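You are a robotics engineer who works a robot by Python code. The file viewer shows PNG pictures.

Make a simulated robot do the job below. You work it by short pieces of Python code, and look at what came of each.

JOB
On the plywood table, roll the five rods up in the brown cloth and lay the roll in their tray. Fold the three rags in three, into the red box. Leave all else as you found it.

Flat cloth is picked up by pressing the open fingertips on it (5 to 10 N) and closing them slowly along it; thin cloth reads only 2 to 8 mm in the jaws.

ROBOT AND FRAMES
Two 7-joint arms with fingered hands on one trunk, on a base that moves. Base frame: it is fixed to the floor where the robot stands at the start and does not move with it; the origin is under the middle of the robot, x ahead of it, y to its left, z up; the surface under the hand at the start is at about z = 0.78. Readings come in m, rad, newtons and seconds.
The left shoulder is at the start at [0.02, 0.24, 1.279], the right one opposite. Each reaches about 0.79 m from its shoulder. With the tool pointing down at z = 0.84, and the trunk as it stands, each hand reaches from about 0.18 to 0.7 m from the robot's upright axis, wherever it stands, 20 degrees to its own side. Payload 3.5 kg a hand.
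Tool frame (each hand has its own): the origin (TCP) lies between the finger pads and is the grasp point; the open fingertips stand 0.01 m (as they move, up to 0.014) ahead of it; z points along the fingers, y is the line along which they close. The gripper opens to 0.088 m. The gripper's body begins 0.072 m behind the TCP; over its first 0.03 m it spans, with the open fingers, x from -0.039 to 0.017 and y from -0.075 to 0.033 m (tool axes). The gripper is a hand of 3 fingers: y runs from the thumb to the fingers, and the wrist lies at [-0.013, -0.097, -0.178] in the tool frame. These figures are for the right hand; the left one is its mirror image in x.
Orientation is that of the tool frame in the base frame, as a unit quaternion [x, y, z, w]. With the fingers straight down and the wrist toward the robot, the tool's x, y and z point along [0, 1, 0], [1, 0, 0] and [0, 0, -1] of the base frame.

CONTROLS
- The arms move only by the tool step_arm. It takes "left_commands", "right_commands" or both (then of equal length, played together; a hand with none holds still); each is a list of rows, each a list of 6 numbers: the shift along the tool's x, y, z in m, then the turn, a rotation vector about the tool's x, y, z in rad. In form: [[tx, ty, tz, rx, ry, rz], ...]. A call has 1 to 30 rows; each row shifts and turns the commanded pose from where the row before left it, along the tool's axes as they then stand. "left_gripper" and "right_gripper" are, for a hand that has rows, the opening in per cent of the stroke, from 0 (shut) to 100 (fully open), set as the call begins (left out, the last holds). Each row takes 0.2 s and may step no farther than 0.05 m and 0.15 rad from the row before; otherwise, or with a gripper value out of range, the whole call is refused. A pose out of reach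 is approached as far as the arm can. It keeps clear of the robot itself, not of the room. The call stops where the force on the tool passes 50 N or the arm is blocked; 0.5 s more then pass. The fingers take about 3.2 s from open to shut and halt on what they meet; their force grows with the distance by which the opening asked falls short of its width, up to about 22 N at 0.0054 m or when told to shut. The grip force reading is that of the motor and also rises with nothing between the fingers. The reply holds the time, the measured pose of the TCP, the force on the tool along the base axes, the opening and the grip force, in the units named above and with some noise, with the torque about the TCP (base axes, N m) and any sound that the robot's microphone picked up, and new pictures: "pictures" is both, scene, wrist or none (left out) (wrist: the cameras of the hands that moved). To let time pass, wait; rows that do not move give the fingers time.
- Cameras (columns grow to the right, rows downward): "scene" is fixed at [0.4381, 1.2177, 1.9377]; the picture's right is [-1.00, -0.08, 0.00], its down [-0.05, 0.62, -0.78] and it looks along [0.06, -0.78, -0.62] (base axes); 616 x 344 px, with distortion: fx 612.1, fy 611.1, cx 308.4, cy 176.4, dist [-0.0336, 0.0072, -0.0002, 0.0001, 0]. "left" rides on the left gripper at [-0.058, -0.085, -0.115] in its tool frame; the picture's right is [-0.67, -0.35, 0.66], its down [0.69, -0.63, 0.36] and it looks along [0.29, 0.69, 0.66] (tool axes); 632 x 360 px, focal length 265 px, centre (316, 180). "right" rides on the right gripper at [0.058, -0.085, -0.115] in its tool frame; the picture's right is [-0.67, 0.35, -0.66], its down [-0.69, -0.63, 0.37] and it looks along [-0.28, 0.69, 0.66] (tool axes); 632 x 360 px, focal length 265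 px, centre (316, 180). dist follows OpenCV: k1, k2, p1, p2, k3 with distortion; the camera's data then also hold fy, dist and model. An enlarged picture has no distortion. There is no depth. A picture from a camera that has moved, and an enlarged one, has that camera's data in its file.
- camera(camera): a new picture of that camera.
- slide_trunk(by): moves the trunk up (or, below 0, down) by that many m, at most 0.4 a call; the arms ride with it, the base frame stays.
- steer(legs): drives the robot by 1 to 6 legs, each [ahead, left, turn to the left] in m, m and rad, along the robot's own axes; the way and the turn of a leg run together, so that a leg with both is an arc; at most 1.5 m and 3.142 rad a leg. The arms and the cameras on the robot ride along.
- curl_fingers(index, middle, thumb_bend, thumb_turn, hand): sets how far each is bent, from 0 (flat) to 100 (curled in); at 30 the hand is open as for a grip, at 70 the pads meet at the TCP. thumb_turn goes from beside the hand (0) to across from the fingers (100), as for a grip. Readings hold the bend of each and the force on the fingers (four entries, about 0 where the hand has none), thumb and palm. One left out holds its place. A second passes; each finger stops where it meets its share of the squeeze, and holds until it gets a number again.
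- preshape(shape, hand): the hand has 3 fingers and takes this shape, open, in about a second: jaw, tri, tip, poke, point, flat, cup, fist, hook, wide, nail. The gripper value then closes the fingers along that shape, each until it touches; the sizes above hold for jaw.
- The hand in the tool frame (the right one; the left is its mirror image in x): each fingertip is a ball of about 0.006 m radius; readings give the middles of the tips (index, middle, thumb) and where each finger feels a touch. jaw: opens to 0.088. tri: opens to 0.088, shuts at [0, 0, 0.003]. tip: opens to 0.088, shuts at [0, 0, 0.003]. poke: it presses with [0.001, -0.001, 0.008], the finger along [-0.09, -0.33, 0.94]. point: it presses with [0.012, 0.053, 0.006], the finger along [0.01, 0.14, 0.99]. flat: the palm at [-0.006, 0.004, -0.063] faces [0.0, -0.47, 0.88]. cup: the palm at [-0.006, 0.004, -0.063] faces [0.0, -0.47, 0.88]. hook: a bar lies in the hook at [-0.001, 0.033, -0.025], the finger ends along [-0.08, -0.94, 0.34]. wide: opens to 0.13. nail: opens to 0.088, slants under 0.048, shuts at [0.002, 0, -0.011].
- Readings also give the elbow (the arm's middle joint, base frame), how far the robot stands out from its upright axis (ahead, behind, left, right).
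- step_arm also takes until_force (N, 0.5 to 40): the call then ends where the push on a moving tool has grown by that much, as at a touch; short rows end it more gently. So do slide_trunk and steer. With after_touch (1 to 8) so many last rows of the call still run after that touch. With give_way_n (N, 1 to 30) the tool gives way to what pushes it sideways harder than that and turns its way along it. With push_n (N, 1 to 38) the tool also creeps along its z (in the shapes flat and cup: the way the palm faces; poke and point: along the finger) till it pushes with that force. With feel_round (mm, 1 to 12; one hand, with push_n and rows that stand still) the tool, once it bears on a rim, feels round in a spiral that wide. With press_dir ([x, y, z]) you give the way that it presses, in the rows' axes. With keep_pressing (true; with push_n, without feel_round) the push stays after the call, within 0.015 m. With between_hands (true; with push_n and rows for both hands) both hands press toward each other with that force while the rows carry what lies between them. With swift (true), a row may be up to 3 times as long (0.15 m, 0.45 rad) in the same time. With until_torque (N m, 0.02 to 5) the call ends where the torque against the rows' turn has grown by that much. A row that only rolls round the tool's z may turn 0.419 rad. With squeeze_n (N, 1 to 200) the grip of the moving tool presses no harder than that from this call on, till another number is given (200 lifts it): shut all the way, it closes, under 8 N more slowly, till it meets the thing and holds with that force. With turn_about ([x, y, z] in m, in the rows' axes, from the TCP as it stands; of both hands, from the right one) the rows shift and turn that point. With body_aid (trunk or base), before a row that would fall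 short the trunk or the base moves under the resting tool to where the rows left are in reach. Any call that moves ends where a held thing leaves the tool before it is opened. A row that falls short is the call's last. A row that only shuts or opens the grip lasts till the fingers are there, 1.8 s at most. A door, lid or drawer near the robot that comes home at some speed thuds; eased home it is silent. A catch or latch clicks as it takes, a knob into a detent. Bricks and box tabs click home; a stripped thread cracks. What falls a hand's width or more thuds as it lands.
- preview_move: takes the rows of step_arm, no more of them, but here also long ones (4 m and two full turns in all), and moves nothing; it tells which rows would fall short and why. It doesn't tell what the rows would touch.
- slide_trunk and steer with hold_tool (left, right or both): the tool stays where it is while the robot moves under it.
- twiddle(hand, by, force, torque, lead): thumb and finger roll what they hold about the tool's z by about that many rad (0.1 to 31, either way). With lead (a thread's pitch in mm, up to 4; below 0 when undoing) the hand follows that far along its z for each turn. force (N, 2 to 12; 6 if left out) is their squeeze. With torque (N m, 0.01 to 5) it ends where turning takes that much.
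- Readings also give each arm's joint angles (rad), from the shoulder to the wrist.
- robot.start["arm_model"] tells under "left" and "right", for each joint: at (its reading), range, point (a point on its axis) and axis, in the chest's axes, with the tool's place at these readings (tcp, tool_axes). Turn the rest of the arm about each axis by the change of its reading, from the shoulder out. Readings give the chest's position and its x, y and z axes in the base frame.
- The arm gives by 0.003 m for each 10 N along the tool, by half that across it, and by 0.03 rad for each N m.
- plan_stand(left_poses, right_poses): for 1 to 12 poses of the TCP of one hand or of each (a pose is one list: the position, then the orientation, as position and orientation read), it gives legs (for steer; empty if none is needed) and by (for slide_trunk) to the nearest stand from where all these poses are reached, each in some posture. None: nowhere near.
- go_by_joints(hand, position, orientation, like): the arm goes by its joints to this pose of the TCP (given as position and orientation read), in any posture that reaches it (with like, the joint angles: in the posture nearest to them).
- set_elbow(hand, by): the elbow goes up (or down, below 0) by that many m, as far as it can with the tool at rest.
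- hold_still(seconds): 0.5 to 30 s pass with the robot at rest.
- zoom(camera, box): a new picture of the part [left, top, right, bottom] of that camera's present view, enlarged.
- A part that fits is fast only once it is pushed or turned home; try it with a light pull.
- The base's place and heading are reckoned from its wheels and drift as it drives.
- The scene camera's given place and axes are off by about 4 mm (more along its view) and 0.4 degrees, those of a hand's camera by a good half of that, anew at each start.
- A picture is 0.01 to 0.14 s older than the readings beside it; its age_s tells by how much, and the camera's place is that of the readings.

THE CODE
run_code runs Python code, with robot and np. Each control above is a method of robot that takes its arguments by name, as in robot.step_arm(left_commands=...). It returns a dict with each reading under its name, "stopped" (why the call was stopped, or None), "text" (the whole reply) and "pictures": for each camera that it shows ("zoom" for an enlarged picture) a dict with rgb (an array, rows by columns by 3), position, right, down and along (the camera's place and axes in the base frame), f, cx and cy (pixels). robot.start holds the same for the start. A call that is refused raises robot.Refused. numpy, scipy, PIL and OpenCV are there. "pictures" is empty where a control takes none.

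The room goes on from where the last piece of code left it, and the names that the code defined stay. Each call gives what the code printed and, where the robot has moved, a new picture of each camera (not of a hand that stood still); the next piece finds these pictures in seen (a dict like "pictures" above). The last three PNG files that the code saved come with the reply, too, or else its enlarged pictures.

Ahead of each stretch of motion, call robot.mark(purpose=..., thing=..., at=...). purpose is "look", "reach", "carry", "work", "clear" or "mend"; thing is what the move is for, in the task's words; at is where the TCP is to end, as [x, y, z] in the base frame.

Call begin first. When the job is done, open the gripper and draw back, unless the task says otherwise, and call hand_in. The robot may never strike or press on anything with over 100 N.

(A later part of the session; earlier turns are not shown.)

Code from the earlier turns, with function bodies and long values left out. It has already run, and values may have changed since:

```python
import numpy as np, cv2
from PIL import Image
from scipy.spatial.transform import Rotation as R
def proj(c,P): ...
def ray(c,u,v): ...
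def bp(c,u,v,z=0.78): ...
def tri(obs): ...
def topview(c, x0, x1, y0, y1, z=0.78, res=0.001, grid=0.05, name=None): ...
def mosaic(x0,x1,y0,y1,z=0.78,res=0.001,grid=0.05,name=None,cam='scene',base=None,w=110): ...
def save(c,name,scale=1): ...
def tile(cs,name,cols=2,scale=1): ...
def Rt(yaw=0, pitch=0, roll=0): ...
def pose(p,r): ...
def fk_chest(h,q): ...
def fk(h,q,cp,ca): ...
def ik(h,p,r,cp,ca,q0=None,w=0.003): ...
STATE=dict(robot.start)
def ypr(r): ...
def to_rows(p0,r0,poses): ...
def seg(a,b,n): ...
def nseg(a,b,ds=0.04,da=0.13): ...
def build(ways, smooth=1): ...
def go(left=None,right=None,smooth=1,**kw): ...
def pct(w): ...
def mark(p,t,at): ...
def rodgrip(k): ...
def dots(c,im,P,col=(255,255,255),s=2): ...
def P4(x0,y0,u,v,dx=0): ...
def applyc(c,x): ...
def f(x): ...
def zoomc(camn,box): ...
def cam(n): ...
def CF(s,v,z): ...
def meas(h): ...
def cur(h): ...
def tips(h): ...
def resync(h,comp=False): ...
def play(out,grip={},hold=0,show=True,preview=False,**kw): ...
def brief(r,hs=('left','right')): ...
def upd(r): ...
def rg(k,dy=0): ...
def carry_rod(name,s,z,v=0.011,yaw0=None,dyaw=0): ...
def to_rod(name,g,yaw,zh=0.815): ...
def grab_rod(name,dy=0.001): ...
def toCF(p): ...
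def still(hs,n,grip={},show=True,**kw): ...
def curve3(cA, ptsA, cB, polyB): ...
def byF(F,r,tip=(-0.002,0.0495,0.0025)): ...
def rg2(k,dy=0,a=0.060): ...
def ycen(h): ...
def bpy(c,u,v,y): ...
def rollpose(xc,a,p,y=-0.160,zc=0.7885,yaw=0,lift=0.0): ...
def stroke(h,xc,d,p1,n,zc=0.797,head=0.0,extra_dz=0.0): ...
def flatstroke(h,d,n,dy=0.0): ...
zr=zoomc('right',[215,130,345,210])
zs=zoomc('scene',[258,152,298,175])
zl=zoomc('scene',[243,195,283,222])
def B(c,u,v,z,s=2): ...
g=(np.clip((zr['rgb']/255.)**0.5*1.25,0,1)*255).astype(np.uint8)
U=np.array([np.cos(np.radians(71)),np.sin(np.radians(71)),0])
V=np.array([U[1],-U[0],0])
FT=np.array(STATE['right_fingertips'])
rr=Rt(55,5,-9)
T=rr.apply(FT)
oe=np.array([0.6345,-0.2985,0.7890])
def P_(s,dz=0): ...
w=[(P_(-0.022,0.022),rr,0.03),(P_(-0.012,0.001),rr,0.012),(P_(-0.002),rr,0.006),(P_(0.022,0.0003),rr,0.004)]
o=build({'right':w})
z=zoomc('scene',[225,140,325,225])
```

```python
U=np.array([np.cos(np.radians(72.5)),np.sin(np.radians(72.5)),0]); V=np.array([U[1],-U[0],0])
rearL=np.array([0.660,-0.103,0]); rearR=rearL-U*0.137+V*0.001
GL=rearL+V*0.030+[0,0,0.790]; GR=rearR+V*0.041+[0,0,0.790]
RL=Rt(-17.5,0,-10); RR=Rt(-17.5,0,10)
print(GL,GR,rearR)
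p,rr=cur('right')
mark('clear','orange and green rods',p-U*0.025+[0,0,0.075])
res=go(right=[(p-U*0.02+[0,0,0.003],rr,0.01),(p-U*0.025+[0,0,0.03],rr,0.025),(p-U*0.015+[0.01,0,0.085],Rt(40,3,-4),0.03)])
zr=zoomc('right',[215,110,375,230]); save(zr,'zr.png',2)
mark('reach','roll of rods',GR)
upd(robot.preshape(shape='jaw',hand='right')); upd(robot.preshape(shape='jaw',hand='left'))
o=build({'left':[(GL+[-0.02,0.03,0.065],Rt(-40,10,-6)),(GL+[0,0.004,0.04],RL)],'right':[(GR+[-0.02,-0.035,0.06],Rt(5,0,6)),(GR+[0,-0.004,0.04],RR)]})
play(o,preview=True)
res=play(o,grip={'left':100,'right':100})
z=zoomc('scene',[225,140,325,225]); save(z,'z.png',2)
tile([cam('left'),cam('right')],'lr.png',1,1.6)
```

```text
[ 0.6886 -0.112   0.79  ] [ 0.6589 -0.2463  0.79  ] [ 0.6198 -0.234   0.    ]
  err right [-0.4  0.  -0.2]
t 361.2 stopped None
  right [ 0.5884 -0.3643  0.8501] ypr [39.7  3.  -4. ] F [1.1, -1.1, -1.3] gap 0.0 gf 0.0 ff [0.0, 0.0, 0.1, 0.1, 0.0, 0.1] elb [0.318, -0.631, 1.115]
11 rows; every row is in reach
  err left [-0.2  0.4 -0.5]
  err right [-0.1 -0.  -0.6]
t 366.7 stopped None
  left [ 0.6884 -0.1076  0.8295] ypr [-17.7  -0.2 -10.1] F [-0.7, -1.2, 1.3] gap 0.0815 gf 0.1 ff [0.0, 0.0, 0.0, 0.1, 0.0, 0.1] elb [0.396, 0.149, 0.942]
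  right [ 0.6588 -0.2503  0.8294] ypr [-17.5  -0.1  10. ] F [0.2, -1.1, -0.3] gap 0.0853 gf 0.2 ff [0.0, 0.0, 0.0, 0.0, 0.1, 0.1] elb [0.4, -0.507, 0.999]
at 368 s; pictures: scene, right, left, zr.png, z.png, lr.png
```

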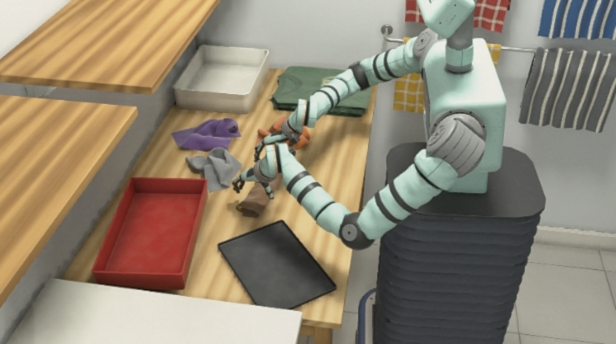

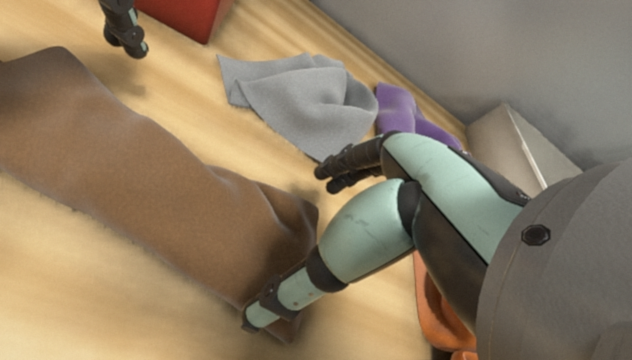

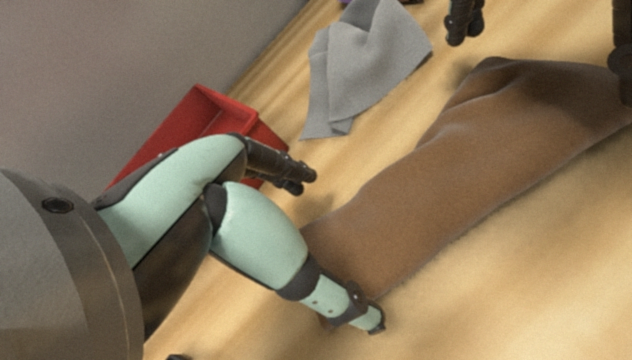

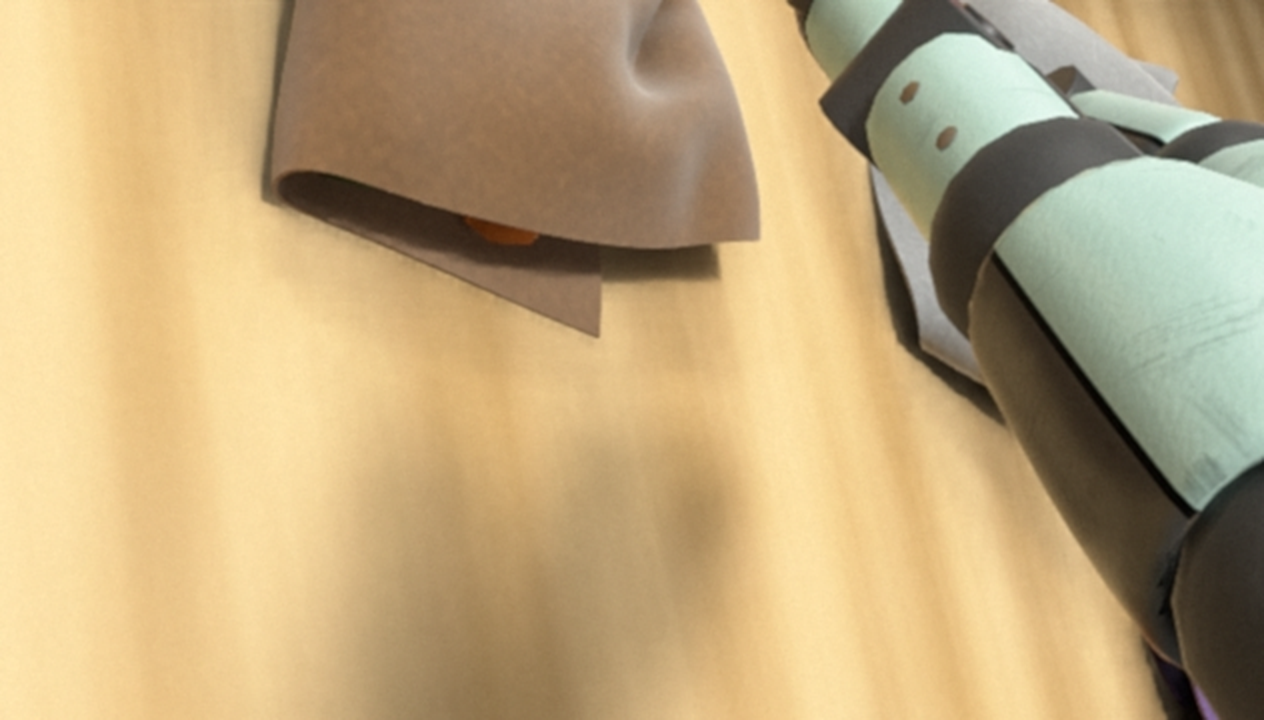

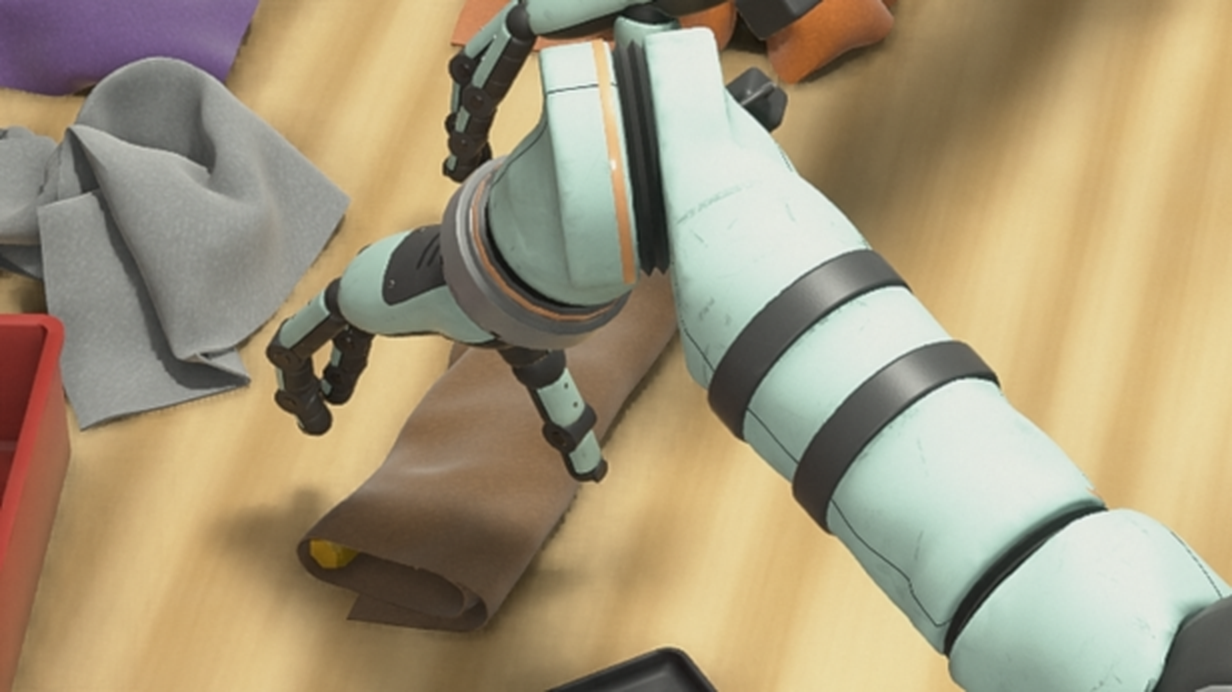

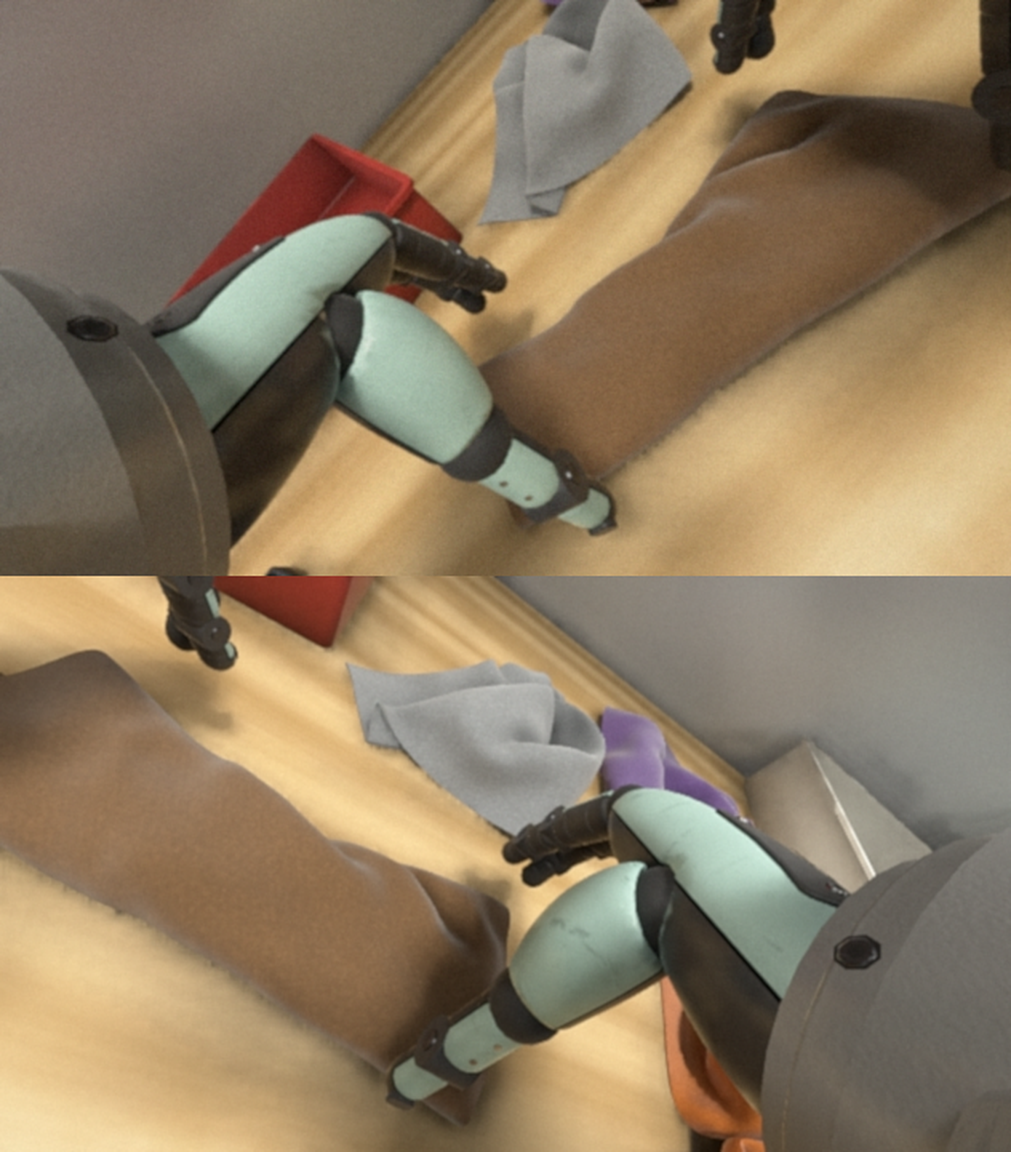

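```python
cl,cr=cam('left'),cam('right')
KEEP={'gl':zoomc('left',[280,0,450,150]),'gr':zoomc('right',[205,40,395,175])}
def ov(c,pts,col=(255,0,0),s=2):
    im=cv2.resize(c['rgb'],None,fx=s,fy=s,interpolation=cv2.INTER_CUBIC)
    for q in proj(c,np.array(pts)): cv2.circle(im,(int(q[0]*s),int(q[1]*s)),5,col,1)
    return im
TL=RL.apply(np.array(STATE['left_fingertips']))+GL; TR=RR.apply(np.array(STATE['right_fingertips']))+GR
print(TL,TR)
a=topview(cl,0.58,0.78,-0.32,-0.03,0.787,0.0004,0.02); b=topview(cr,0.58,0.78,-0.32,-0.03,0.787,0.0004,0.02)
for im in(a,b):
    for t in list(TL)+list(TR): cv2.circle(im,(int((-0.03-t[1])/0.0004),int((0.78-t[0])/0.0004)),15,(255,0,0),1)
tile([a,b],'t.png',1)
TC=np.array([0.607,0.135,0]); U2=np.array([np.cos(np.radians(125.5)),np.sin(np.radians(125.5)),0]); V2=np.array([U2[1],-U2[0],0])
EL=TC+U2*0.069+[0,0,0.80]; ER=TC-U2*0.069+[0,0,0.80]
o=build({'left':[(EL+[0,0,0.05]+V2*0.04,Rt(35.5,0,-10)),(EL,Rt(35.5,0,-10))],'right':[(ER+[0,0,0.05]+V2*0.04,Rt(35.5,0,10)),(ER,Rt(35.5,0,10))]})
r=play(o,preview=True)
tile([KEEP['gl'],KEEP['gr']],'g.png',1,1.5)
```

```text
[[ 0.7327 -0.1314  0.7873]
 [ 0.7378 -0.1186  0.7842]
 [ 0.641  -0.0975  0.7892]] [[ 0.7085 -0.2562  0.7891]
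 [ 0.7038 -0.269   0.7856]
 [ 0.612  -0.2314  0.7892]]
11 rows; every row is in reach
at 371 s; pictures: scene, t.png, g.png
```

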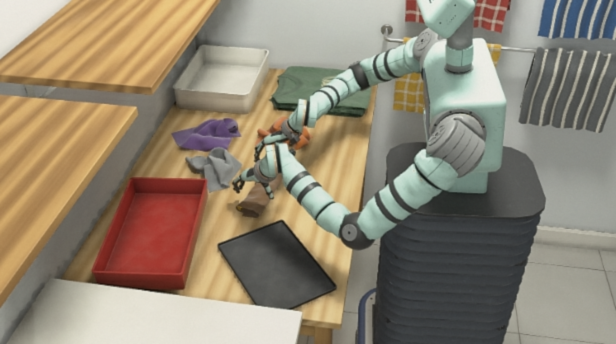

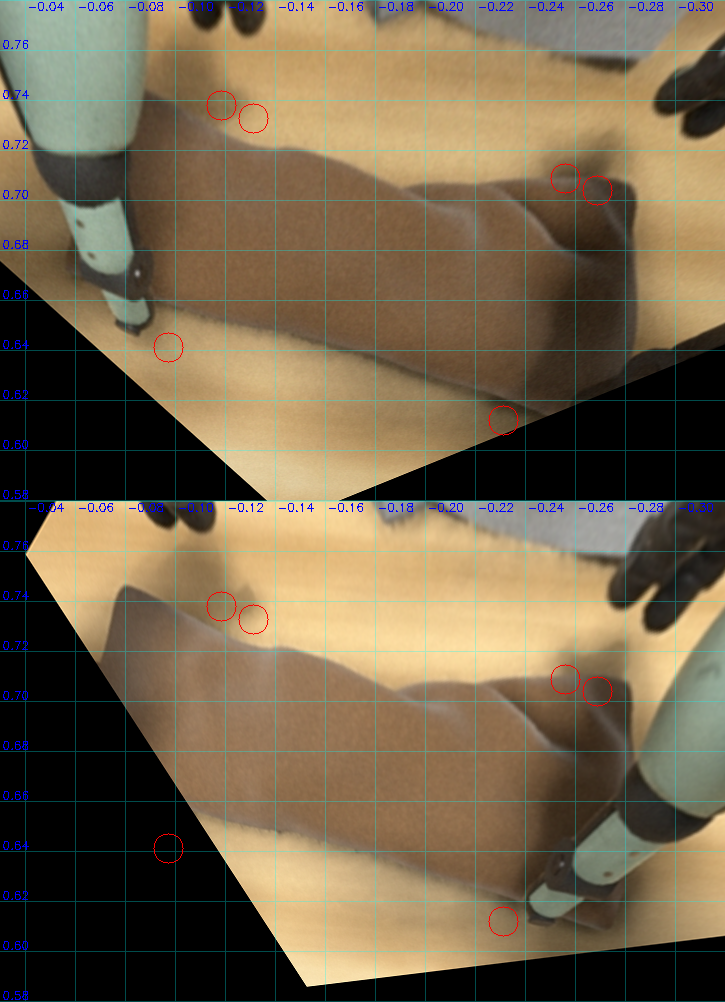

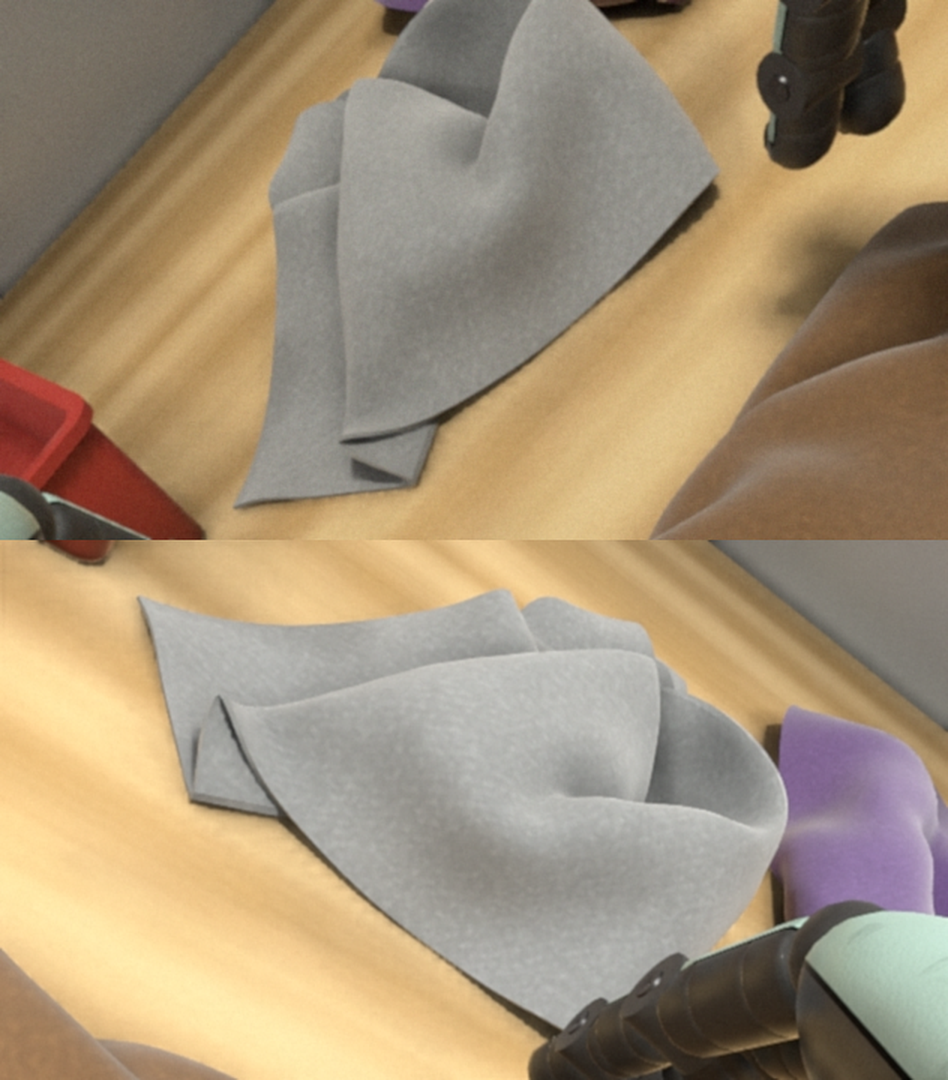

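```python
Z=np.array([0,0,1.]); gl=GL*[1,1,0]; gr=GR*[1,1,0]
wl=[(gl+V*0.001+Z*0.808,Rt(-17.5,0,-10),0.012),(gl+Z*0.799,Rt(-17.5,1,-10),0.006),(gl+Z*0.7955,Rt(-17.5,2,-10),0.006),(gl-V*0.001+Z*0.7925,Rt(-17.5,2.5,-10),0.006)]
wr=[(gr+V*0.009+Z*0.812,Rt(-17.5,-7,10),0.012),(gr+V*0.008+Z*0.800,Rt(-17.5,-9,10),0.006),(gr-V*0.003+Z*0.798,Rt(-17.5,-7,10),0.006),(gr-V*0.006+Z*0.792,Rt(-17.5,2,10),0.006,0.08)]
mark('reach','roll of rods',wr[-1][0])
res=play(build({'left':wl,'right':wr},smooth=0))
print(tips('left'),tips('right'))
if not res['stopped']:
    res=go(left=[(gl-V*0.004+Z*0.7935,Rt(-17.5,2.5,-10),0.002)],right=[(gr-V*0.016+Z*0.793,Rt(-17.5,2,10),0.002)],grip={'left':pct(0.062),'right':pct(0.060)},hold=1,squeeze_n=4)
print(tips('left'),tips('right'))
z=zoomc('scene',[225,140,325,225]); save(z,'z.png',2)
tile([cam('left'),cam('right')],'lr.png',1,1.6)
```

```text
err left [-0.3  0.1 -0.3]
  err right [-0.2 -0.2  0.2]
t 373.6 stopped None
  left [ 0.6874 -0.1116  0.7922] ypr [-17.6   2.3  -9.9] F [-2.0, 0.1, -0.2] gap 0.0815 gf 0.0 ff [0.0, 0.0, 0.0, 0.0, 0.0, 0.0] elb [0.383, 0.149, 0.931]
  right [ 0.6529 -0.2447  0.7922] ypr [-17.5   1.8  10.1] F [-0.1, -0.3, -0.1] gap 0.0853 gf 0.1 ff [0.0, 0.1, 0.0, 0.1, 0.0, 0.0] elb [0.388, -0.499, 0.98]
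[[ 0.7315 -0.1311  0.7914]
 [ 0.7368 -0.1183  0.7884]
 [ 0.6399 -0.097   0.7894]] [[ 0.7025 -0.2546  0.7929]
 [ 0.698  -0.2674  0.7894]
 [ 0.6061 -0.2298  0.7898]]
  err left [ 0.6 -0.4 -0.7]
  err right [-0.3  0.1 -0.2]
t 375.5 stopped None
  left [ 0.6854 -0.1112  0.7928] ypr [-17.6   2.3  -9.9] F [1.2, 0.6, -0.6] gap 0.0619 gf 0.6 ff [0.0, 0.0, 0.0, 0.0, 0.1, 0.1] elb [0.382, 0.149, 0.93]
  right [ 0.6433 -0.2414  0.7928] ypr [-17.6   1.8  10.1] F [1.5, -1.4, 0.9] gap 0.0589 gf 1.5 ff [0.2, 0.0, 0.0, 0.0, 0.1, 0.0] elb [0.386, -0.5, 0.979]
[[ 0.718  -0.1271  0.7919]
 [ 0.7224 -0.1141  0.7897]
 [ 0.6522 -0.1013  0.7882]] [[ 0.6748 -0.2455  0.7909]
 [ 0.6739 -0.26    0.7895]
 [ 0.6132 -0.2314  0.789 ]]
at 376 s; pictures: scene, right, left, z.png, lr.png
```

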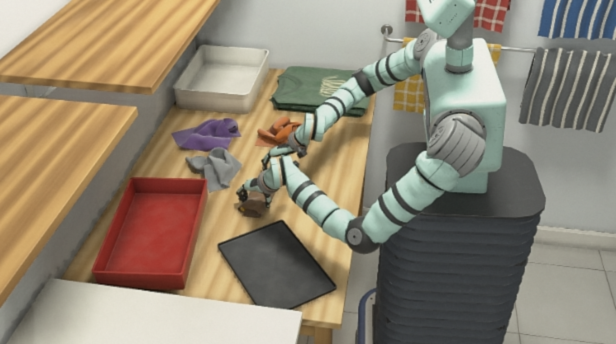

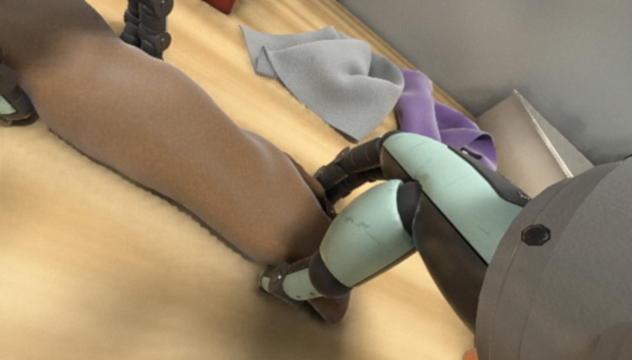

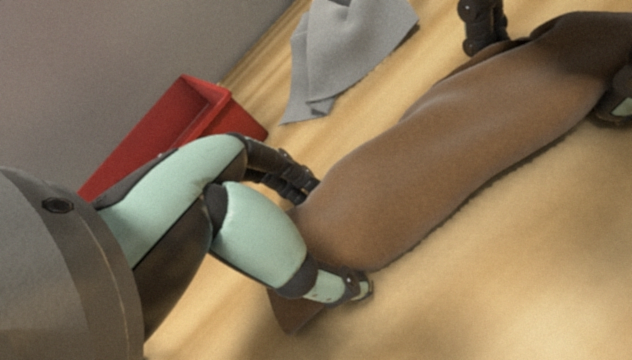

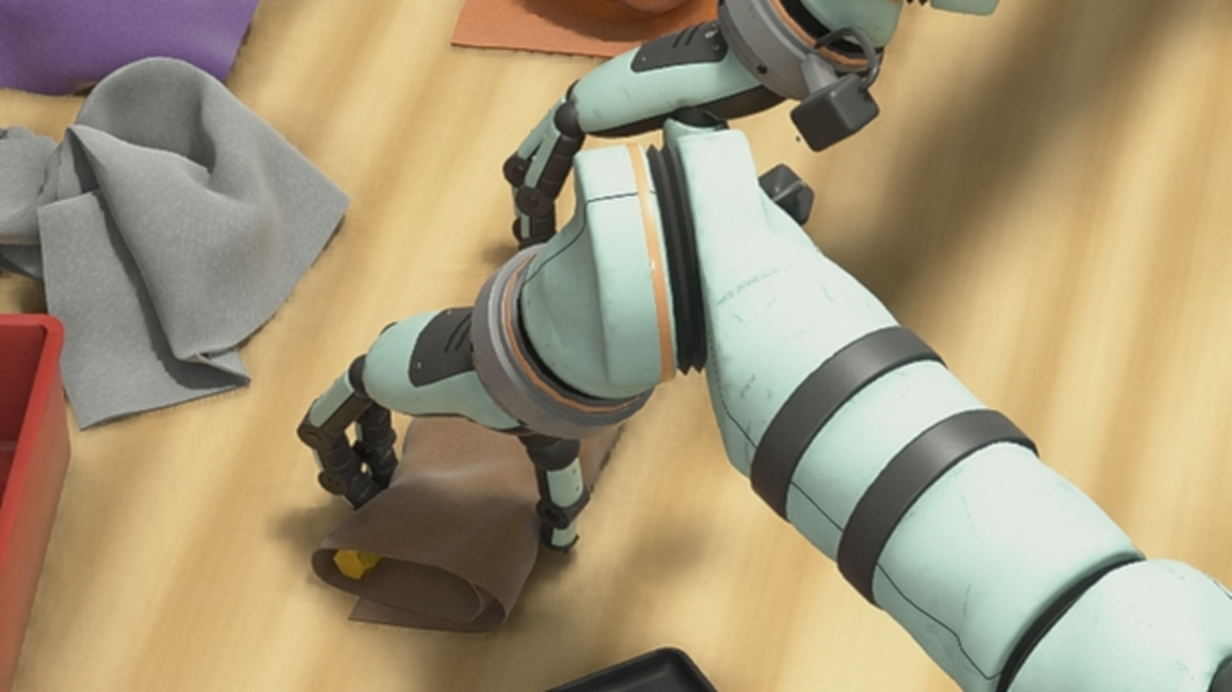

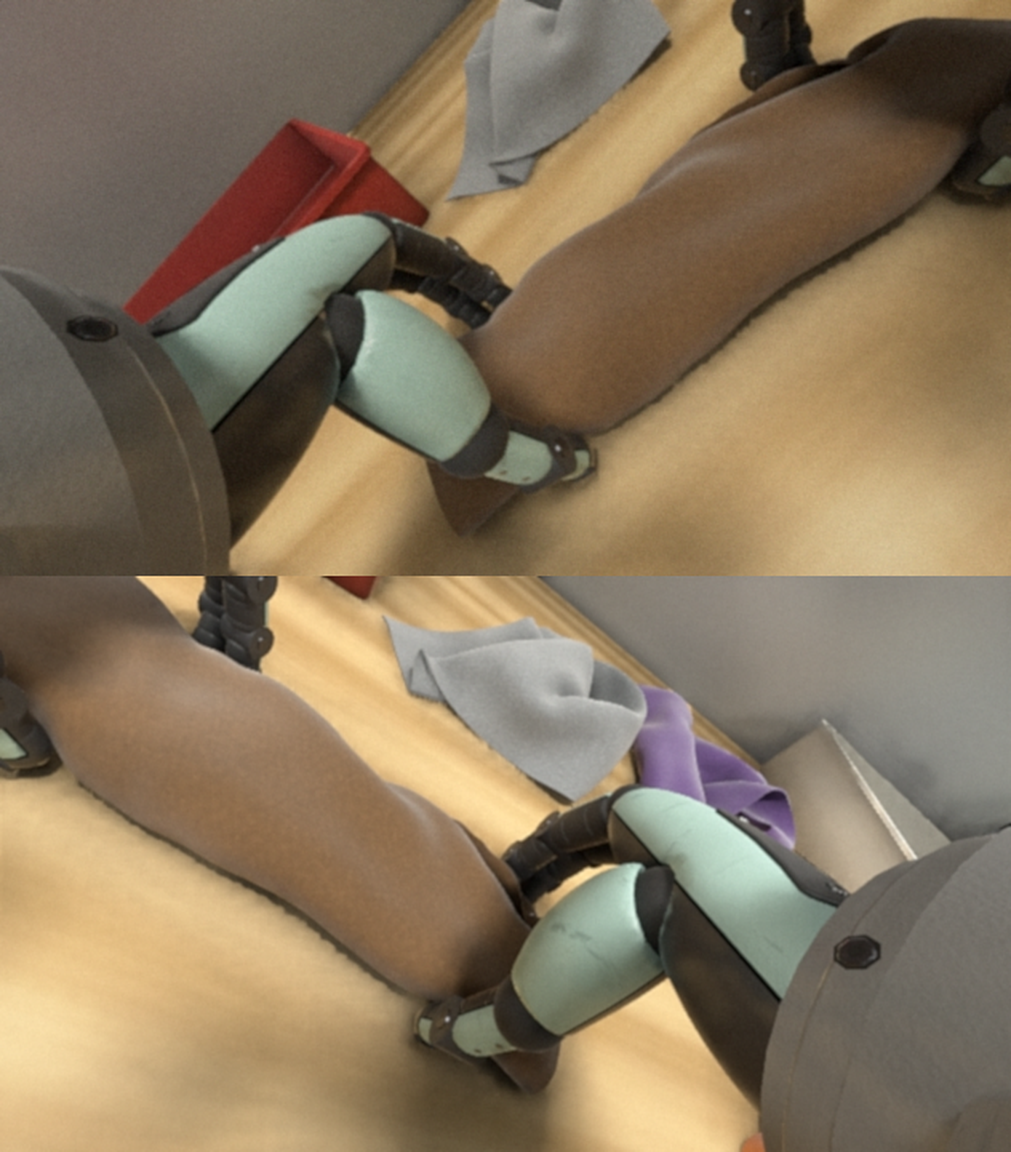

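```python
mark('work','roll of rods',gr-V*0.019+Z*0.791)
res=go(left=[(gl-V*0.006+Z*0.7915,Rt(-17.5,1.5,-10),0.001)],right=[(gr-V*0.019+Z*0.791,Rt(-17.5,1.5,10),0.001)],grip={'left':0,'right':0},hold=7,squeeze_n=4)
print(tips('left'),tips('right'))
z=zoomc('scene',[225,140,325,225]); save(z,'z.png',2)
tile([cam('left'),cam('right')],'lr.png',1,1.6)
```

```text
err left [ 0.1  0.1 -0.5]
  err right [-0.4 -0.  -0.2]
t 378.5 stopped None
  left [ 0.683  -0.1101  0.791 ] ypr [-17.6   1.8 -10.1] F [-0.13, 0.81, 0.79] gap 0.027 gf 4.4 ff [0.0, 0.0, 0.0, 0.0, 0.0, 0.1] elb [0.381, 0.15, 0.93]
  right [ 0.6403 -0.2406  0.7908] ypr [-17.5   1.8  10.1] F [1.44, 0.41, 2.71] gap 0.0271 gf 4.5 ff [0.0, 0.0, 0.1, 0.0, 0.1, 0.0] elb [0.384, -0.5, 0.977]
[[ 0.7011 -0.1213  0.7893]
 [ 0.7048 -0.1083  0.7872]
 [ 0.6657 -0.1053  0.7882]] [[ 0.656  -0.2401  0.7896]
 [ 0.6563 -0.2545  0.7879]
 [ 0.6244 -0.2351  0.7885]]
at 379 s; pictures: scene, right, left, z.png, lr.png
```

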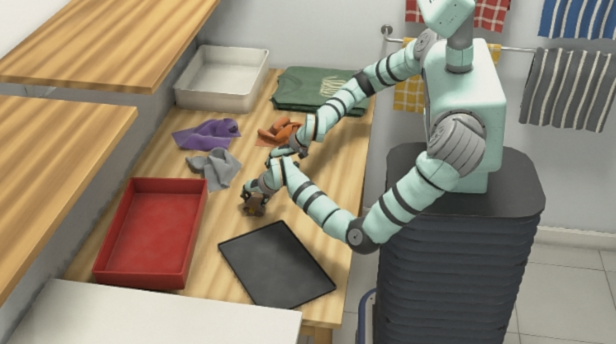

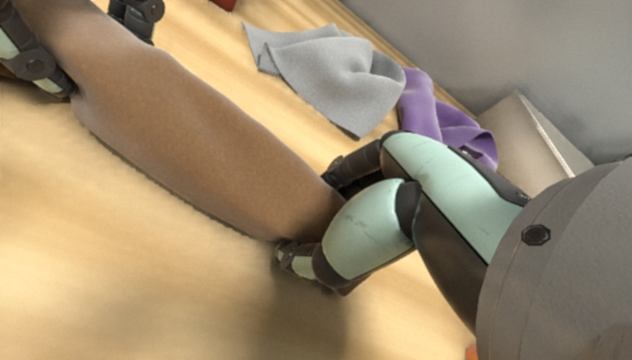

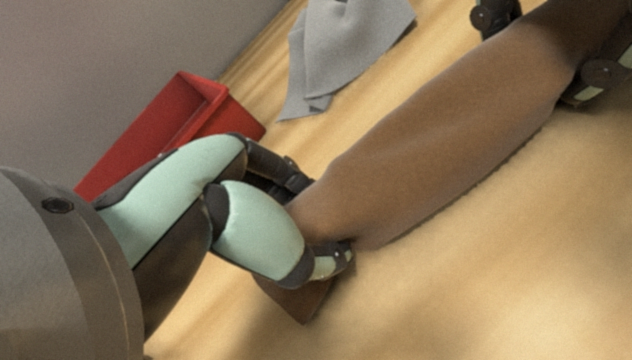

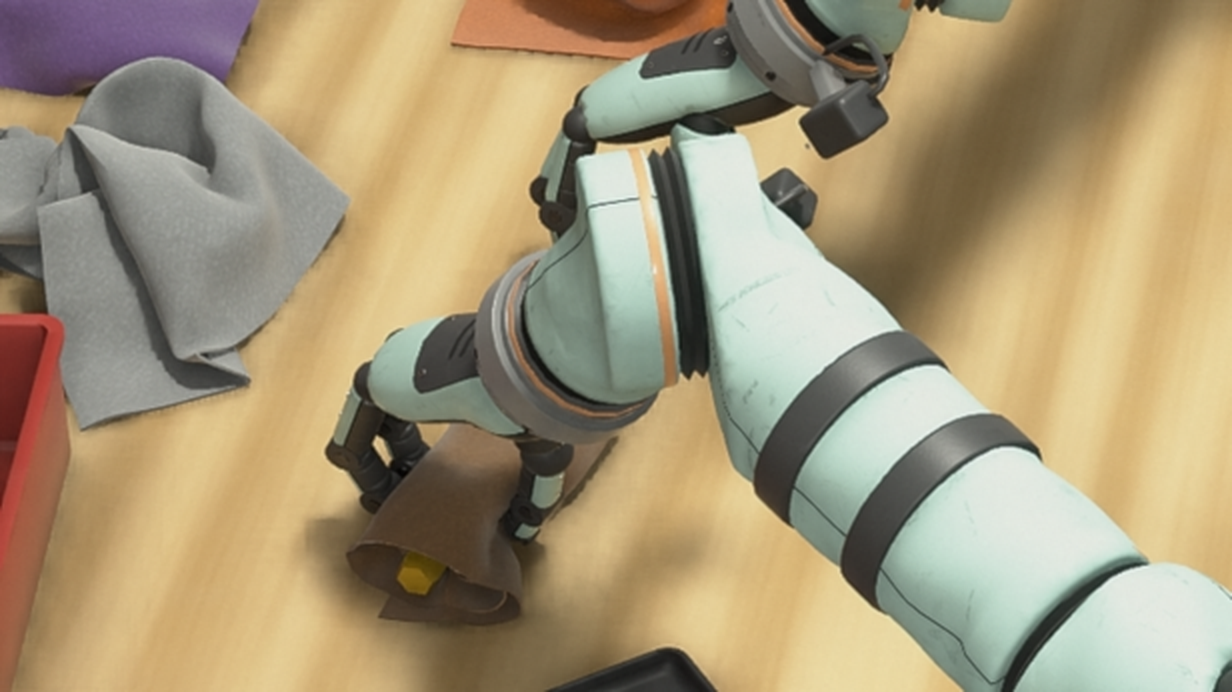

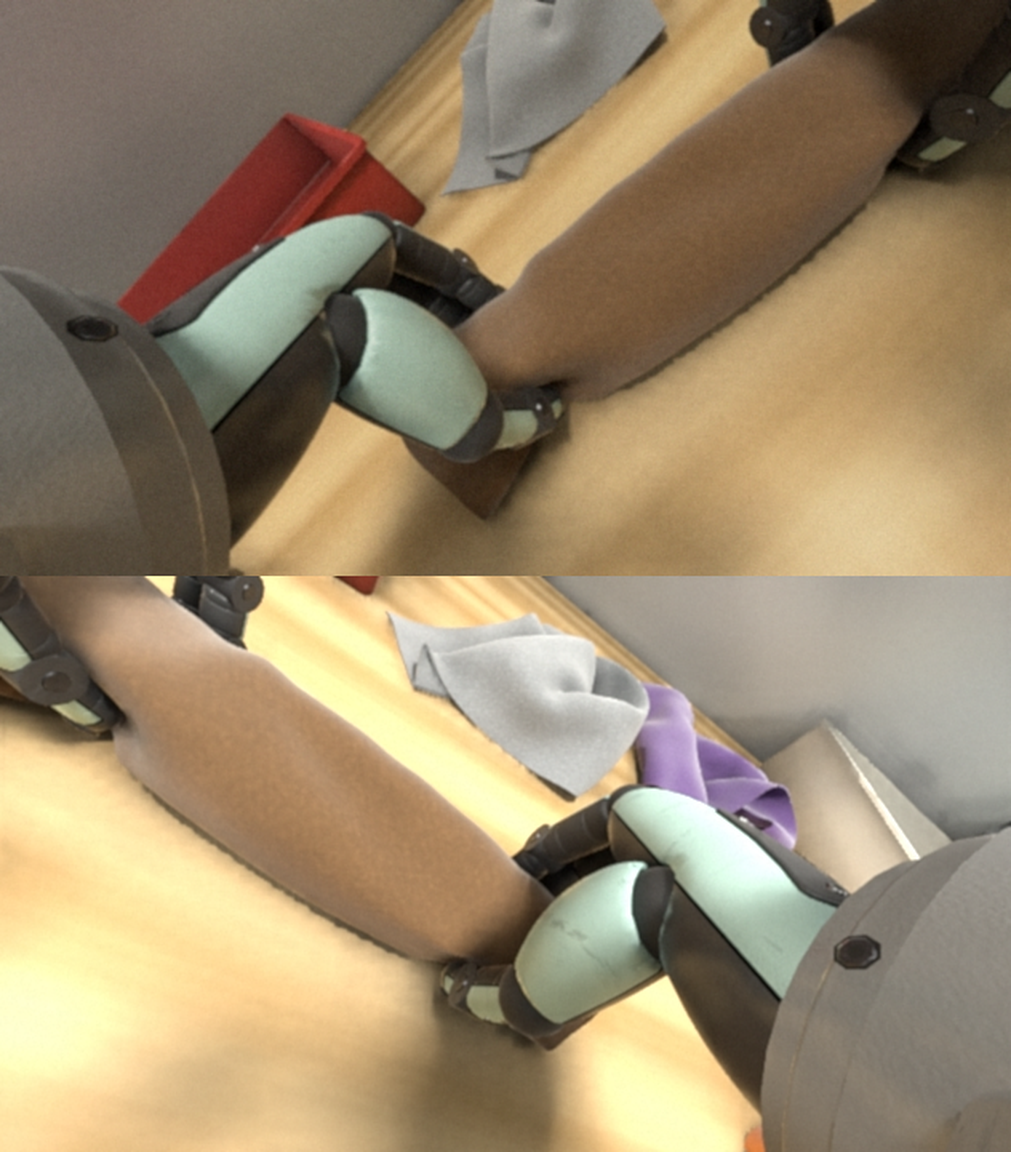

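```python
G0={h:cur(h) for h in('left','right')}; C0=(G0['left'][0]+G0['right'][0])/2
def rigid(c,ang,G=None,C=None,ds=0.03,da=0.1):
    G=G or G0; C=C0 if C is None else C; Q=R.from_euler('z',ang,degrees=True)
    return {h:(np.array(c)+Q.apply(G[h][0]-C),Q*G[h][1],ds,da) for h in G}
def ways(lst): return {h:[w[h] for w in lst] for h in lst[0]}
mark('carry','roll of rods',[0.607,0.135,0.795])
res=play(build(ways([rigid(C0+Z*0.012,0,ds=0.006),rigid(C0+Z*0.05,0,ds=0.013)])))
z=zoomc('scene',[225,135,325,220]); save(z,'z.png',2)
tile([cam('left'),cam('right')],'lr.png',1,1.6)
```

```text
err left [ 0.7  0.5 -0.1]
  err right [-0.1  0.1 -0.2]
t 381.1 stopped None
  left [ 0.6836 -0.1097  0.8414] ypr [-17.6   1.3 -10.3] F [1.2, -0.3, -0.8] gap 0.0206 gf 3.8 ff [0.1, 0.1, 0.0, 0.1, 0.0, 0.0] elb [0.393, 0.15, 0.939]
  right [ 0.6406 -0.2405  0.8408] ypr [-17.6   1.8  10.1] F [0.1, 0.1, -1.3] gap 0.0171 gf 4.5 ff [0.0, 0.0, 0.1, 0.0, 0.1, 0.0] elb [0.395, -0.505, 0.992]
at 382 s; pictures: scene, right, left, z.png, lr.png
```

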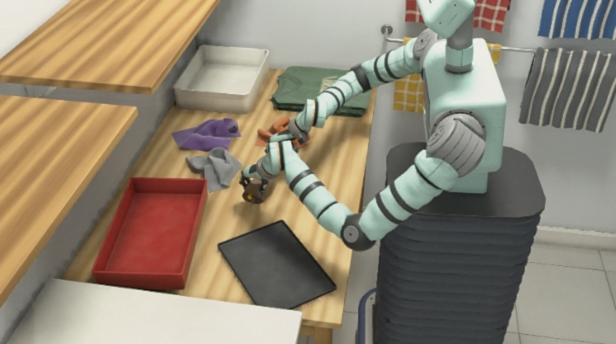

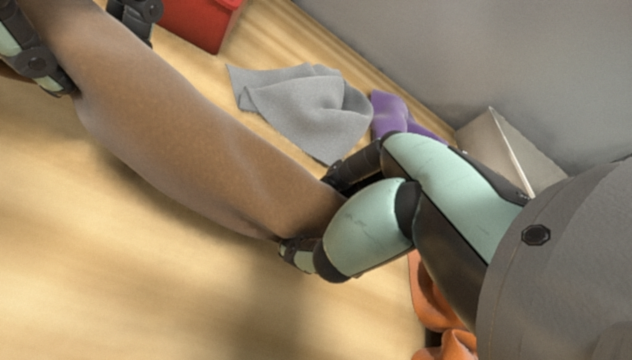

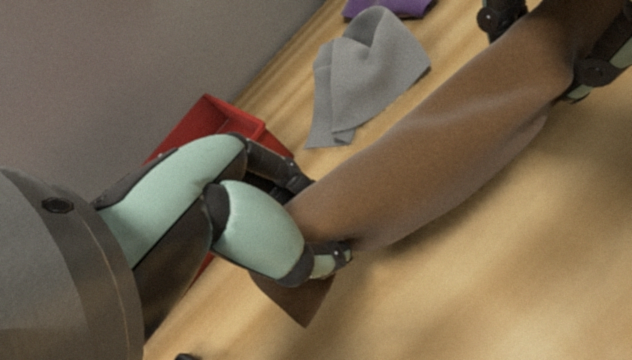

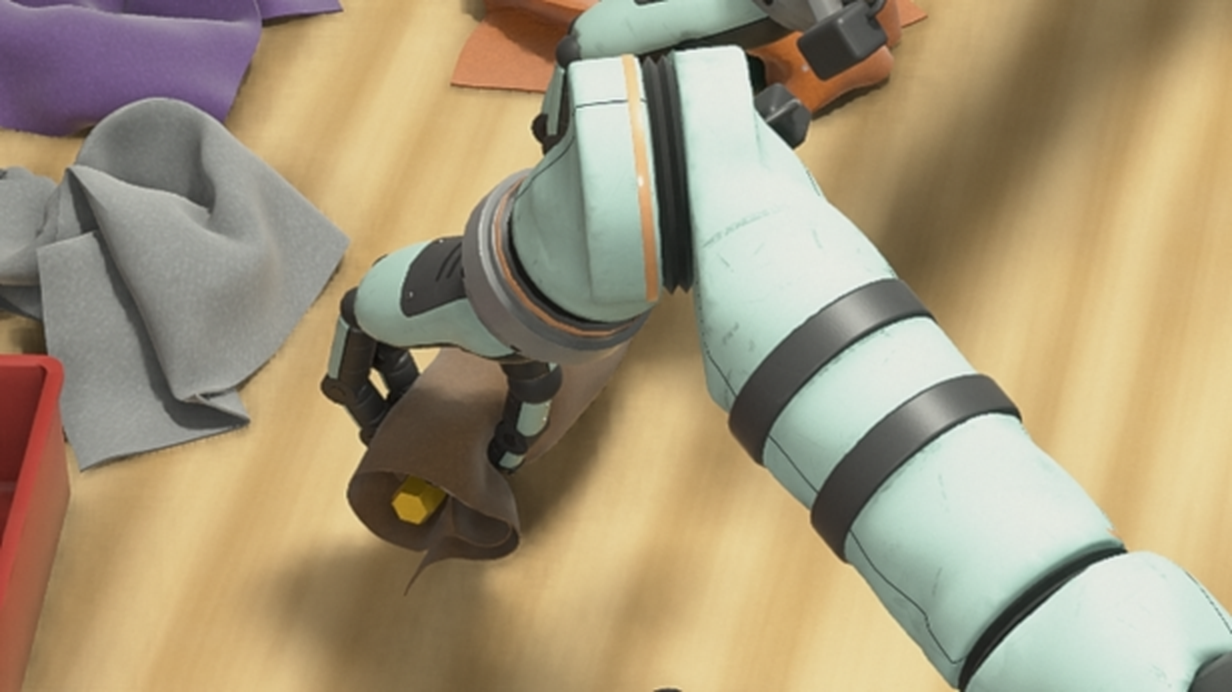

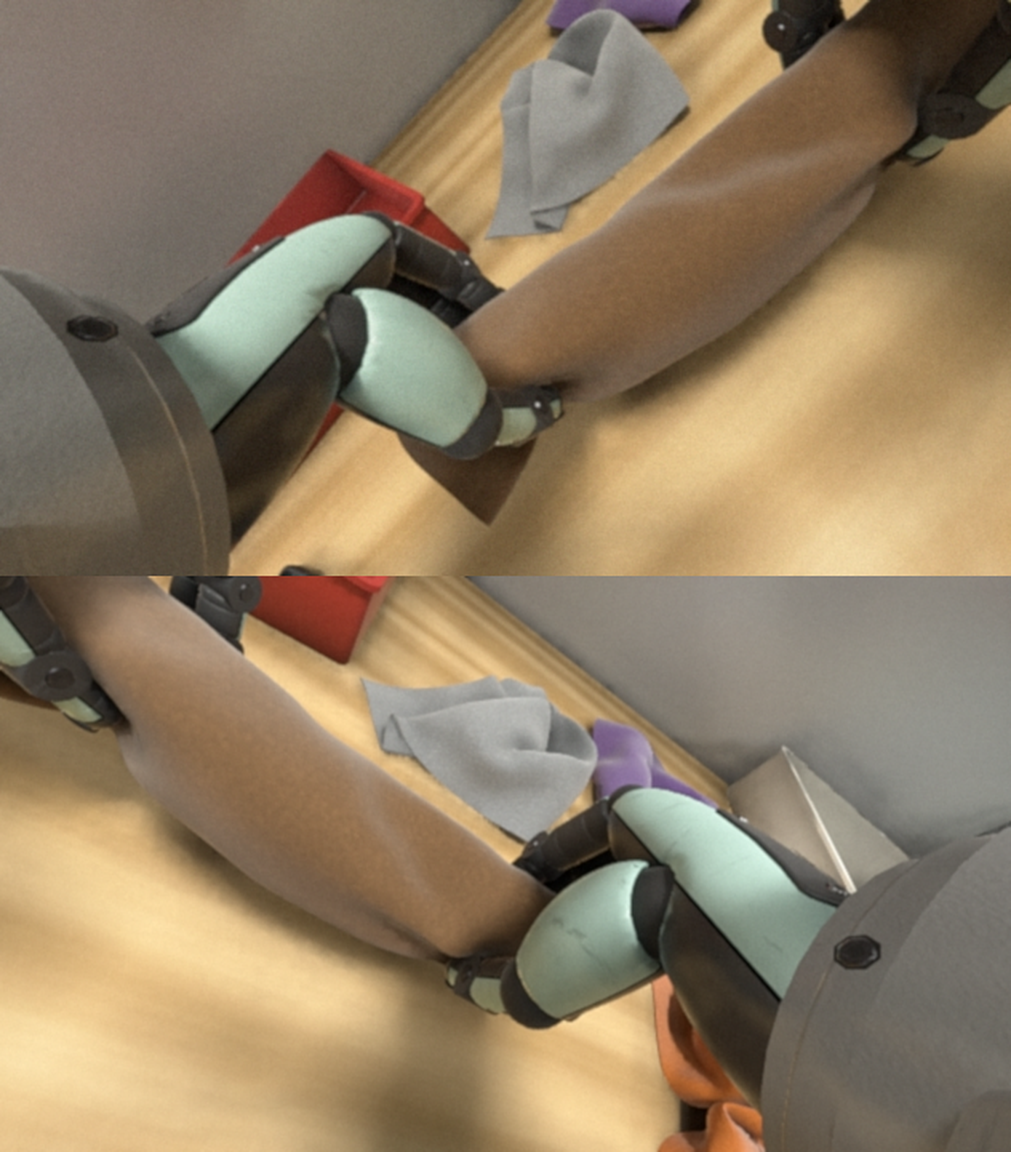

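```python
cA=TC+V2*0.022+Z*0.845
lst=[rigid(C0*0.75+cA*0.25+Z*(0.86-(C0[2]*0.75+cA[2]*0.25)),12,ds=0.018,da=0.06),rigid(C0*0.2+cA*0.8+Z*(0.86-(C0[2]*0.2+cA[2]*0.8)),44,ds=0.022,da=0.07),rigid(cA,53.6,ds=0.016,da=0.05)]
o=build(ways(lst)); play(o,preview=True)
res=play(o)
z=zoomc('scene',[205,195,355,315]); save(z,'z.png',2)
tile([cam('left'),cam('right')],'lr.png',1,1.6)
```

```text
19 rows; every row is in reach
  err left [ 1.1  0.2 -1. ]
  err right [ 1.   1.1 -1. ]
t 387.2 stopped None
  left [0.5861 0.2036 0.8442] ypr [ 35.7   1.3 -10. ] F [1.5, 0.2, -0.8] gap 0.0206 gf 3.5 ff [0.1, 0.0, 0.0, 0.0, 0.1, 0.0] elb [0.227, 0.259, 0.899]
  right [0.6659 0.0932 0.8437] ypr [36.   1.4 10. ] F [0.1, -0.9, -0.2] gap 0.0169 gf 5.0 ff [0.0, 0.1, 0.0, 0.0, 0.0, 0.1] elb [0.462, -0.247, 1.062]
at 388 s; pictures: scene, right, left, z.png, lr.png
```

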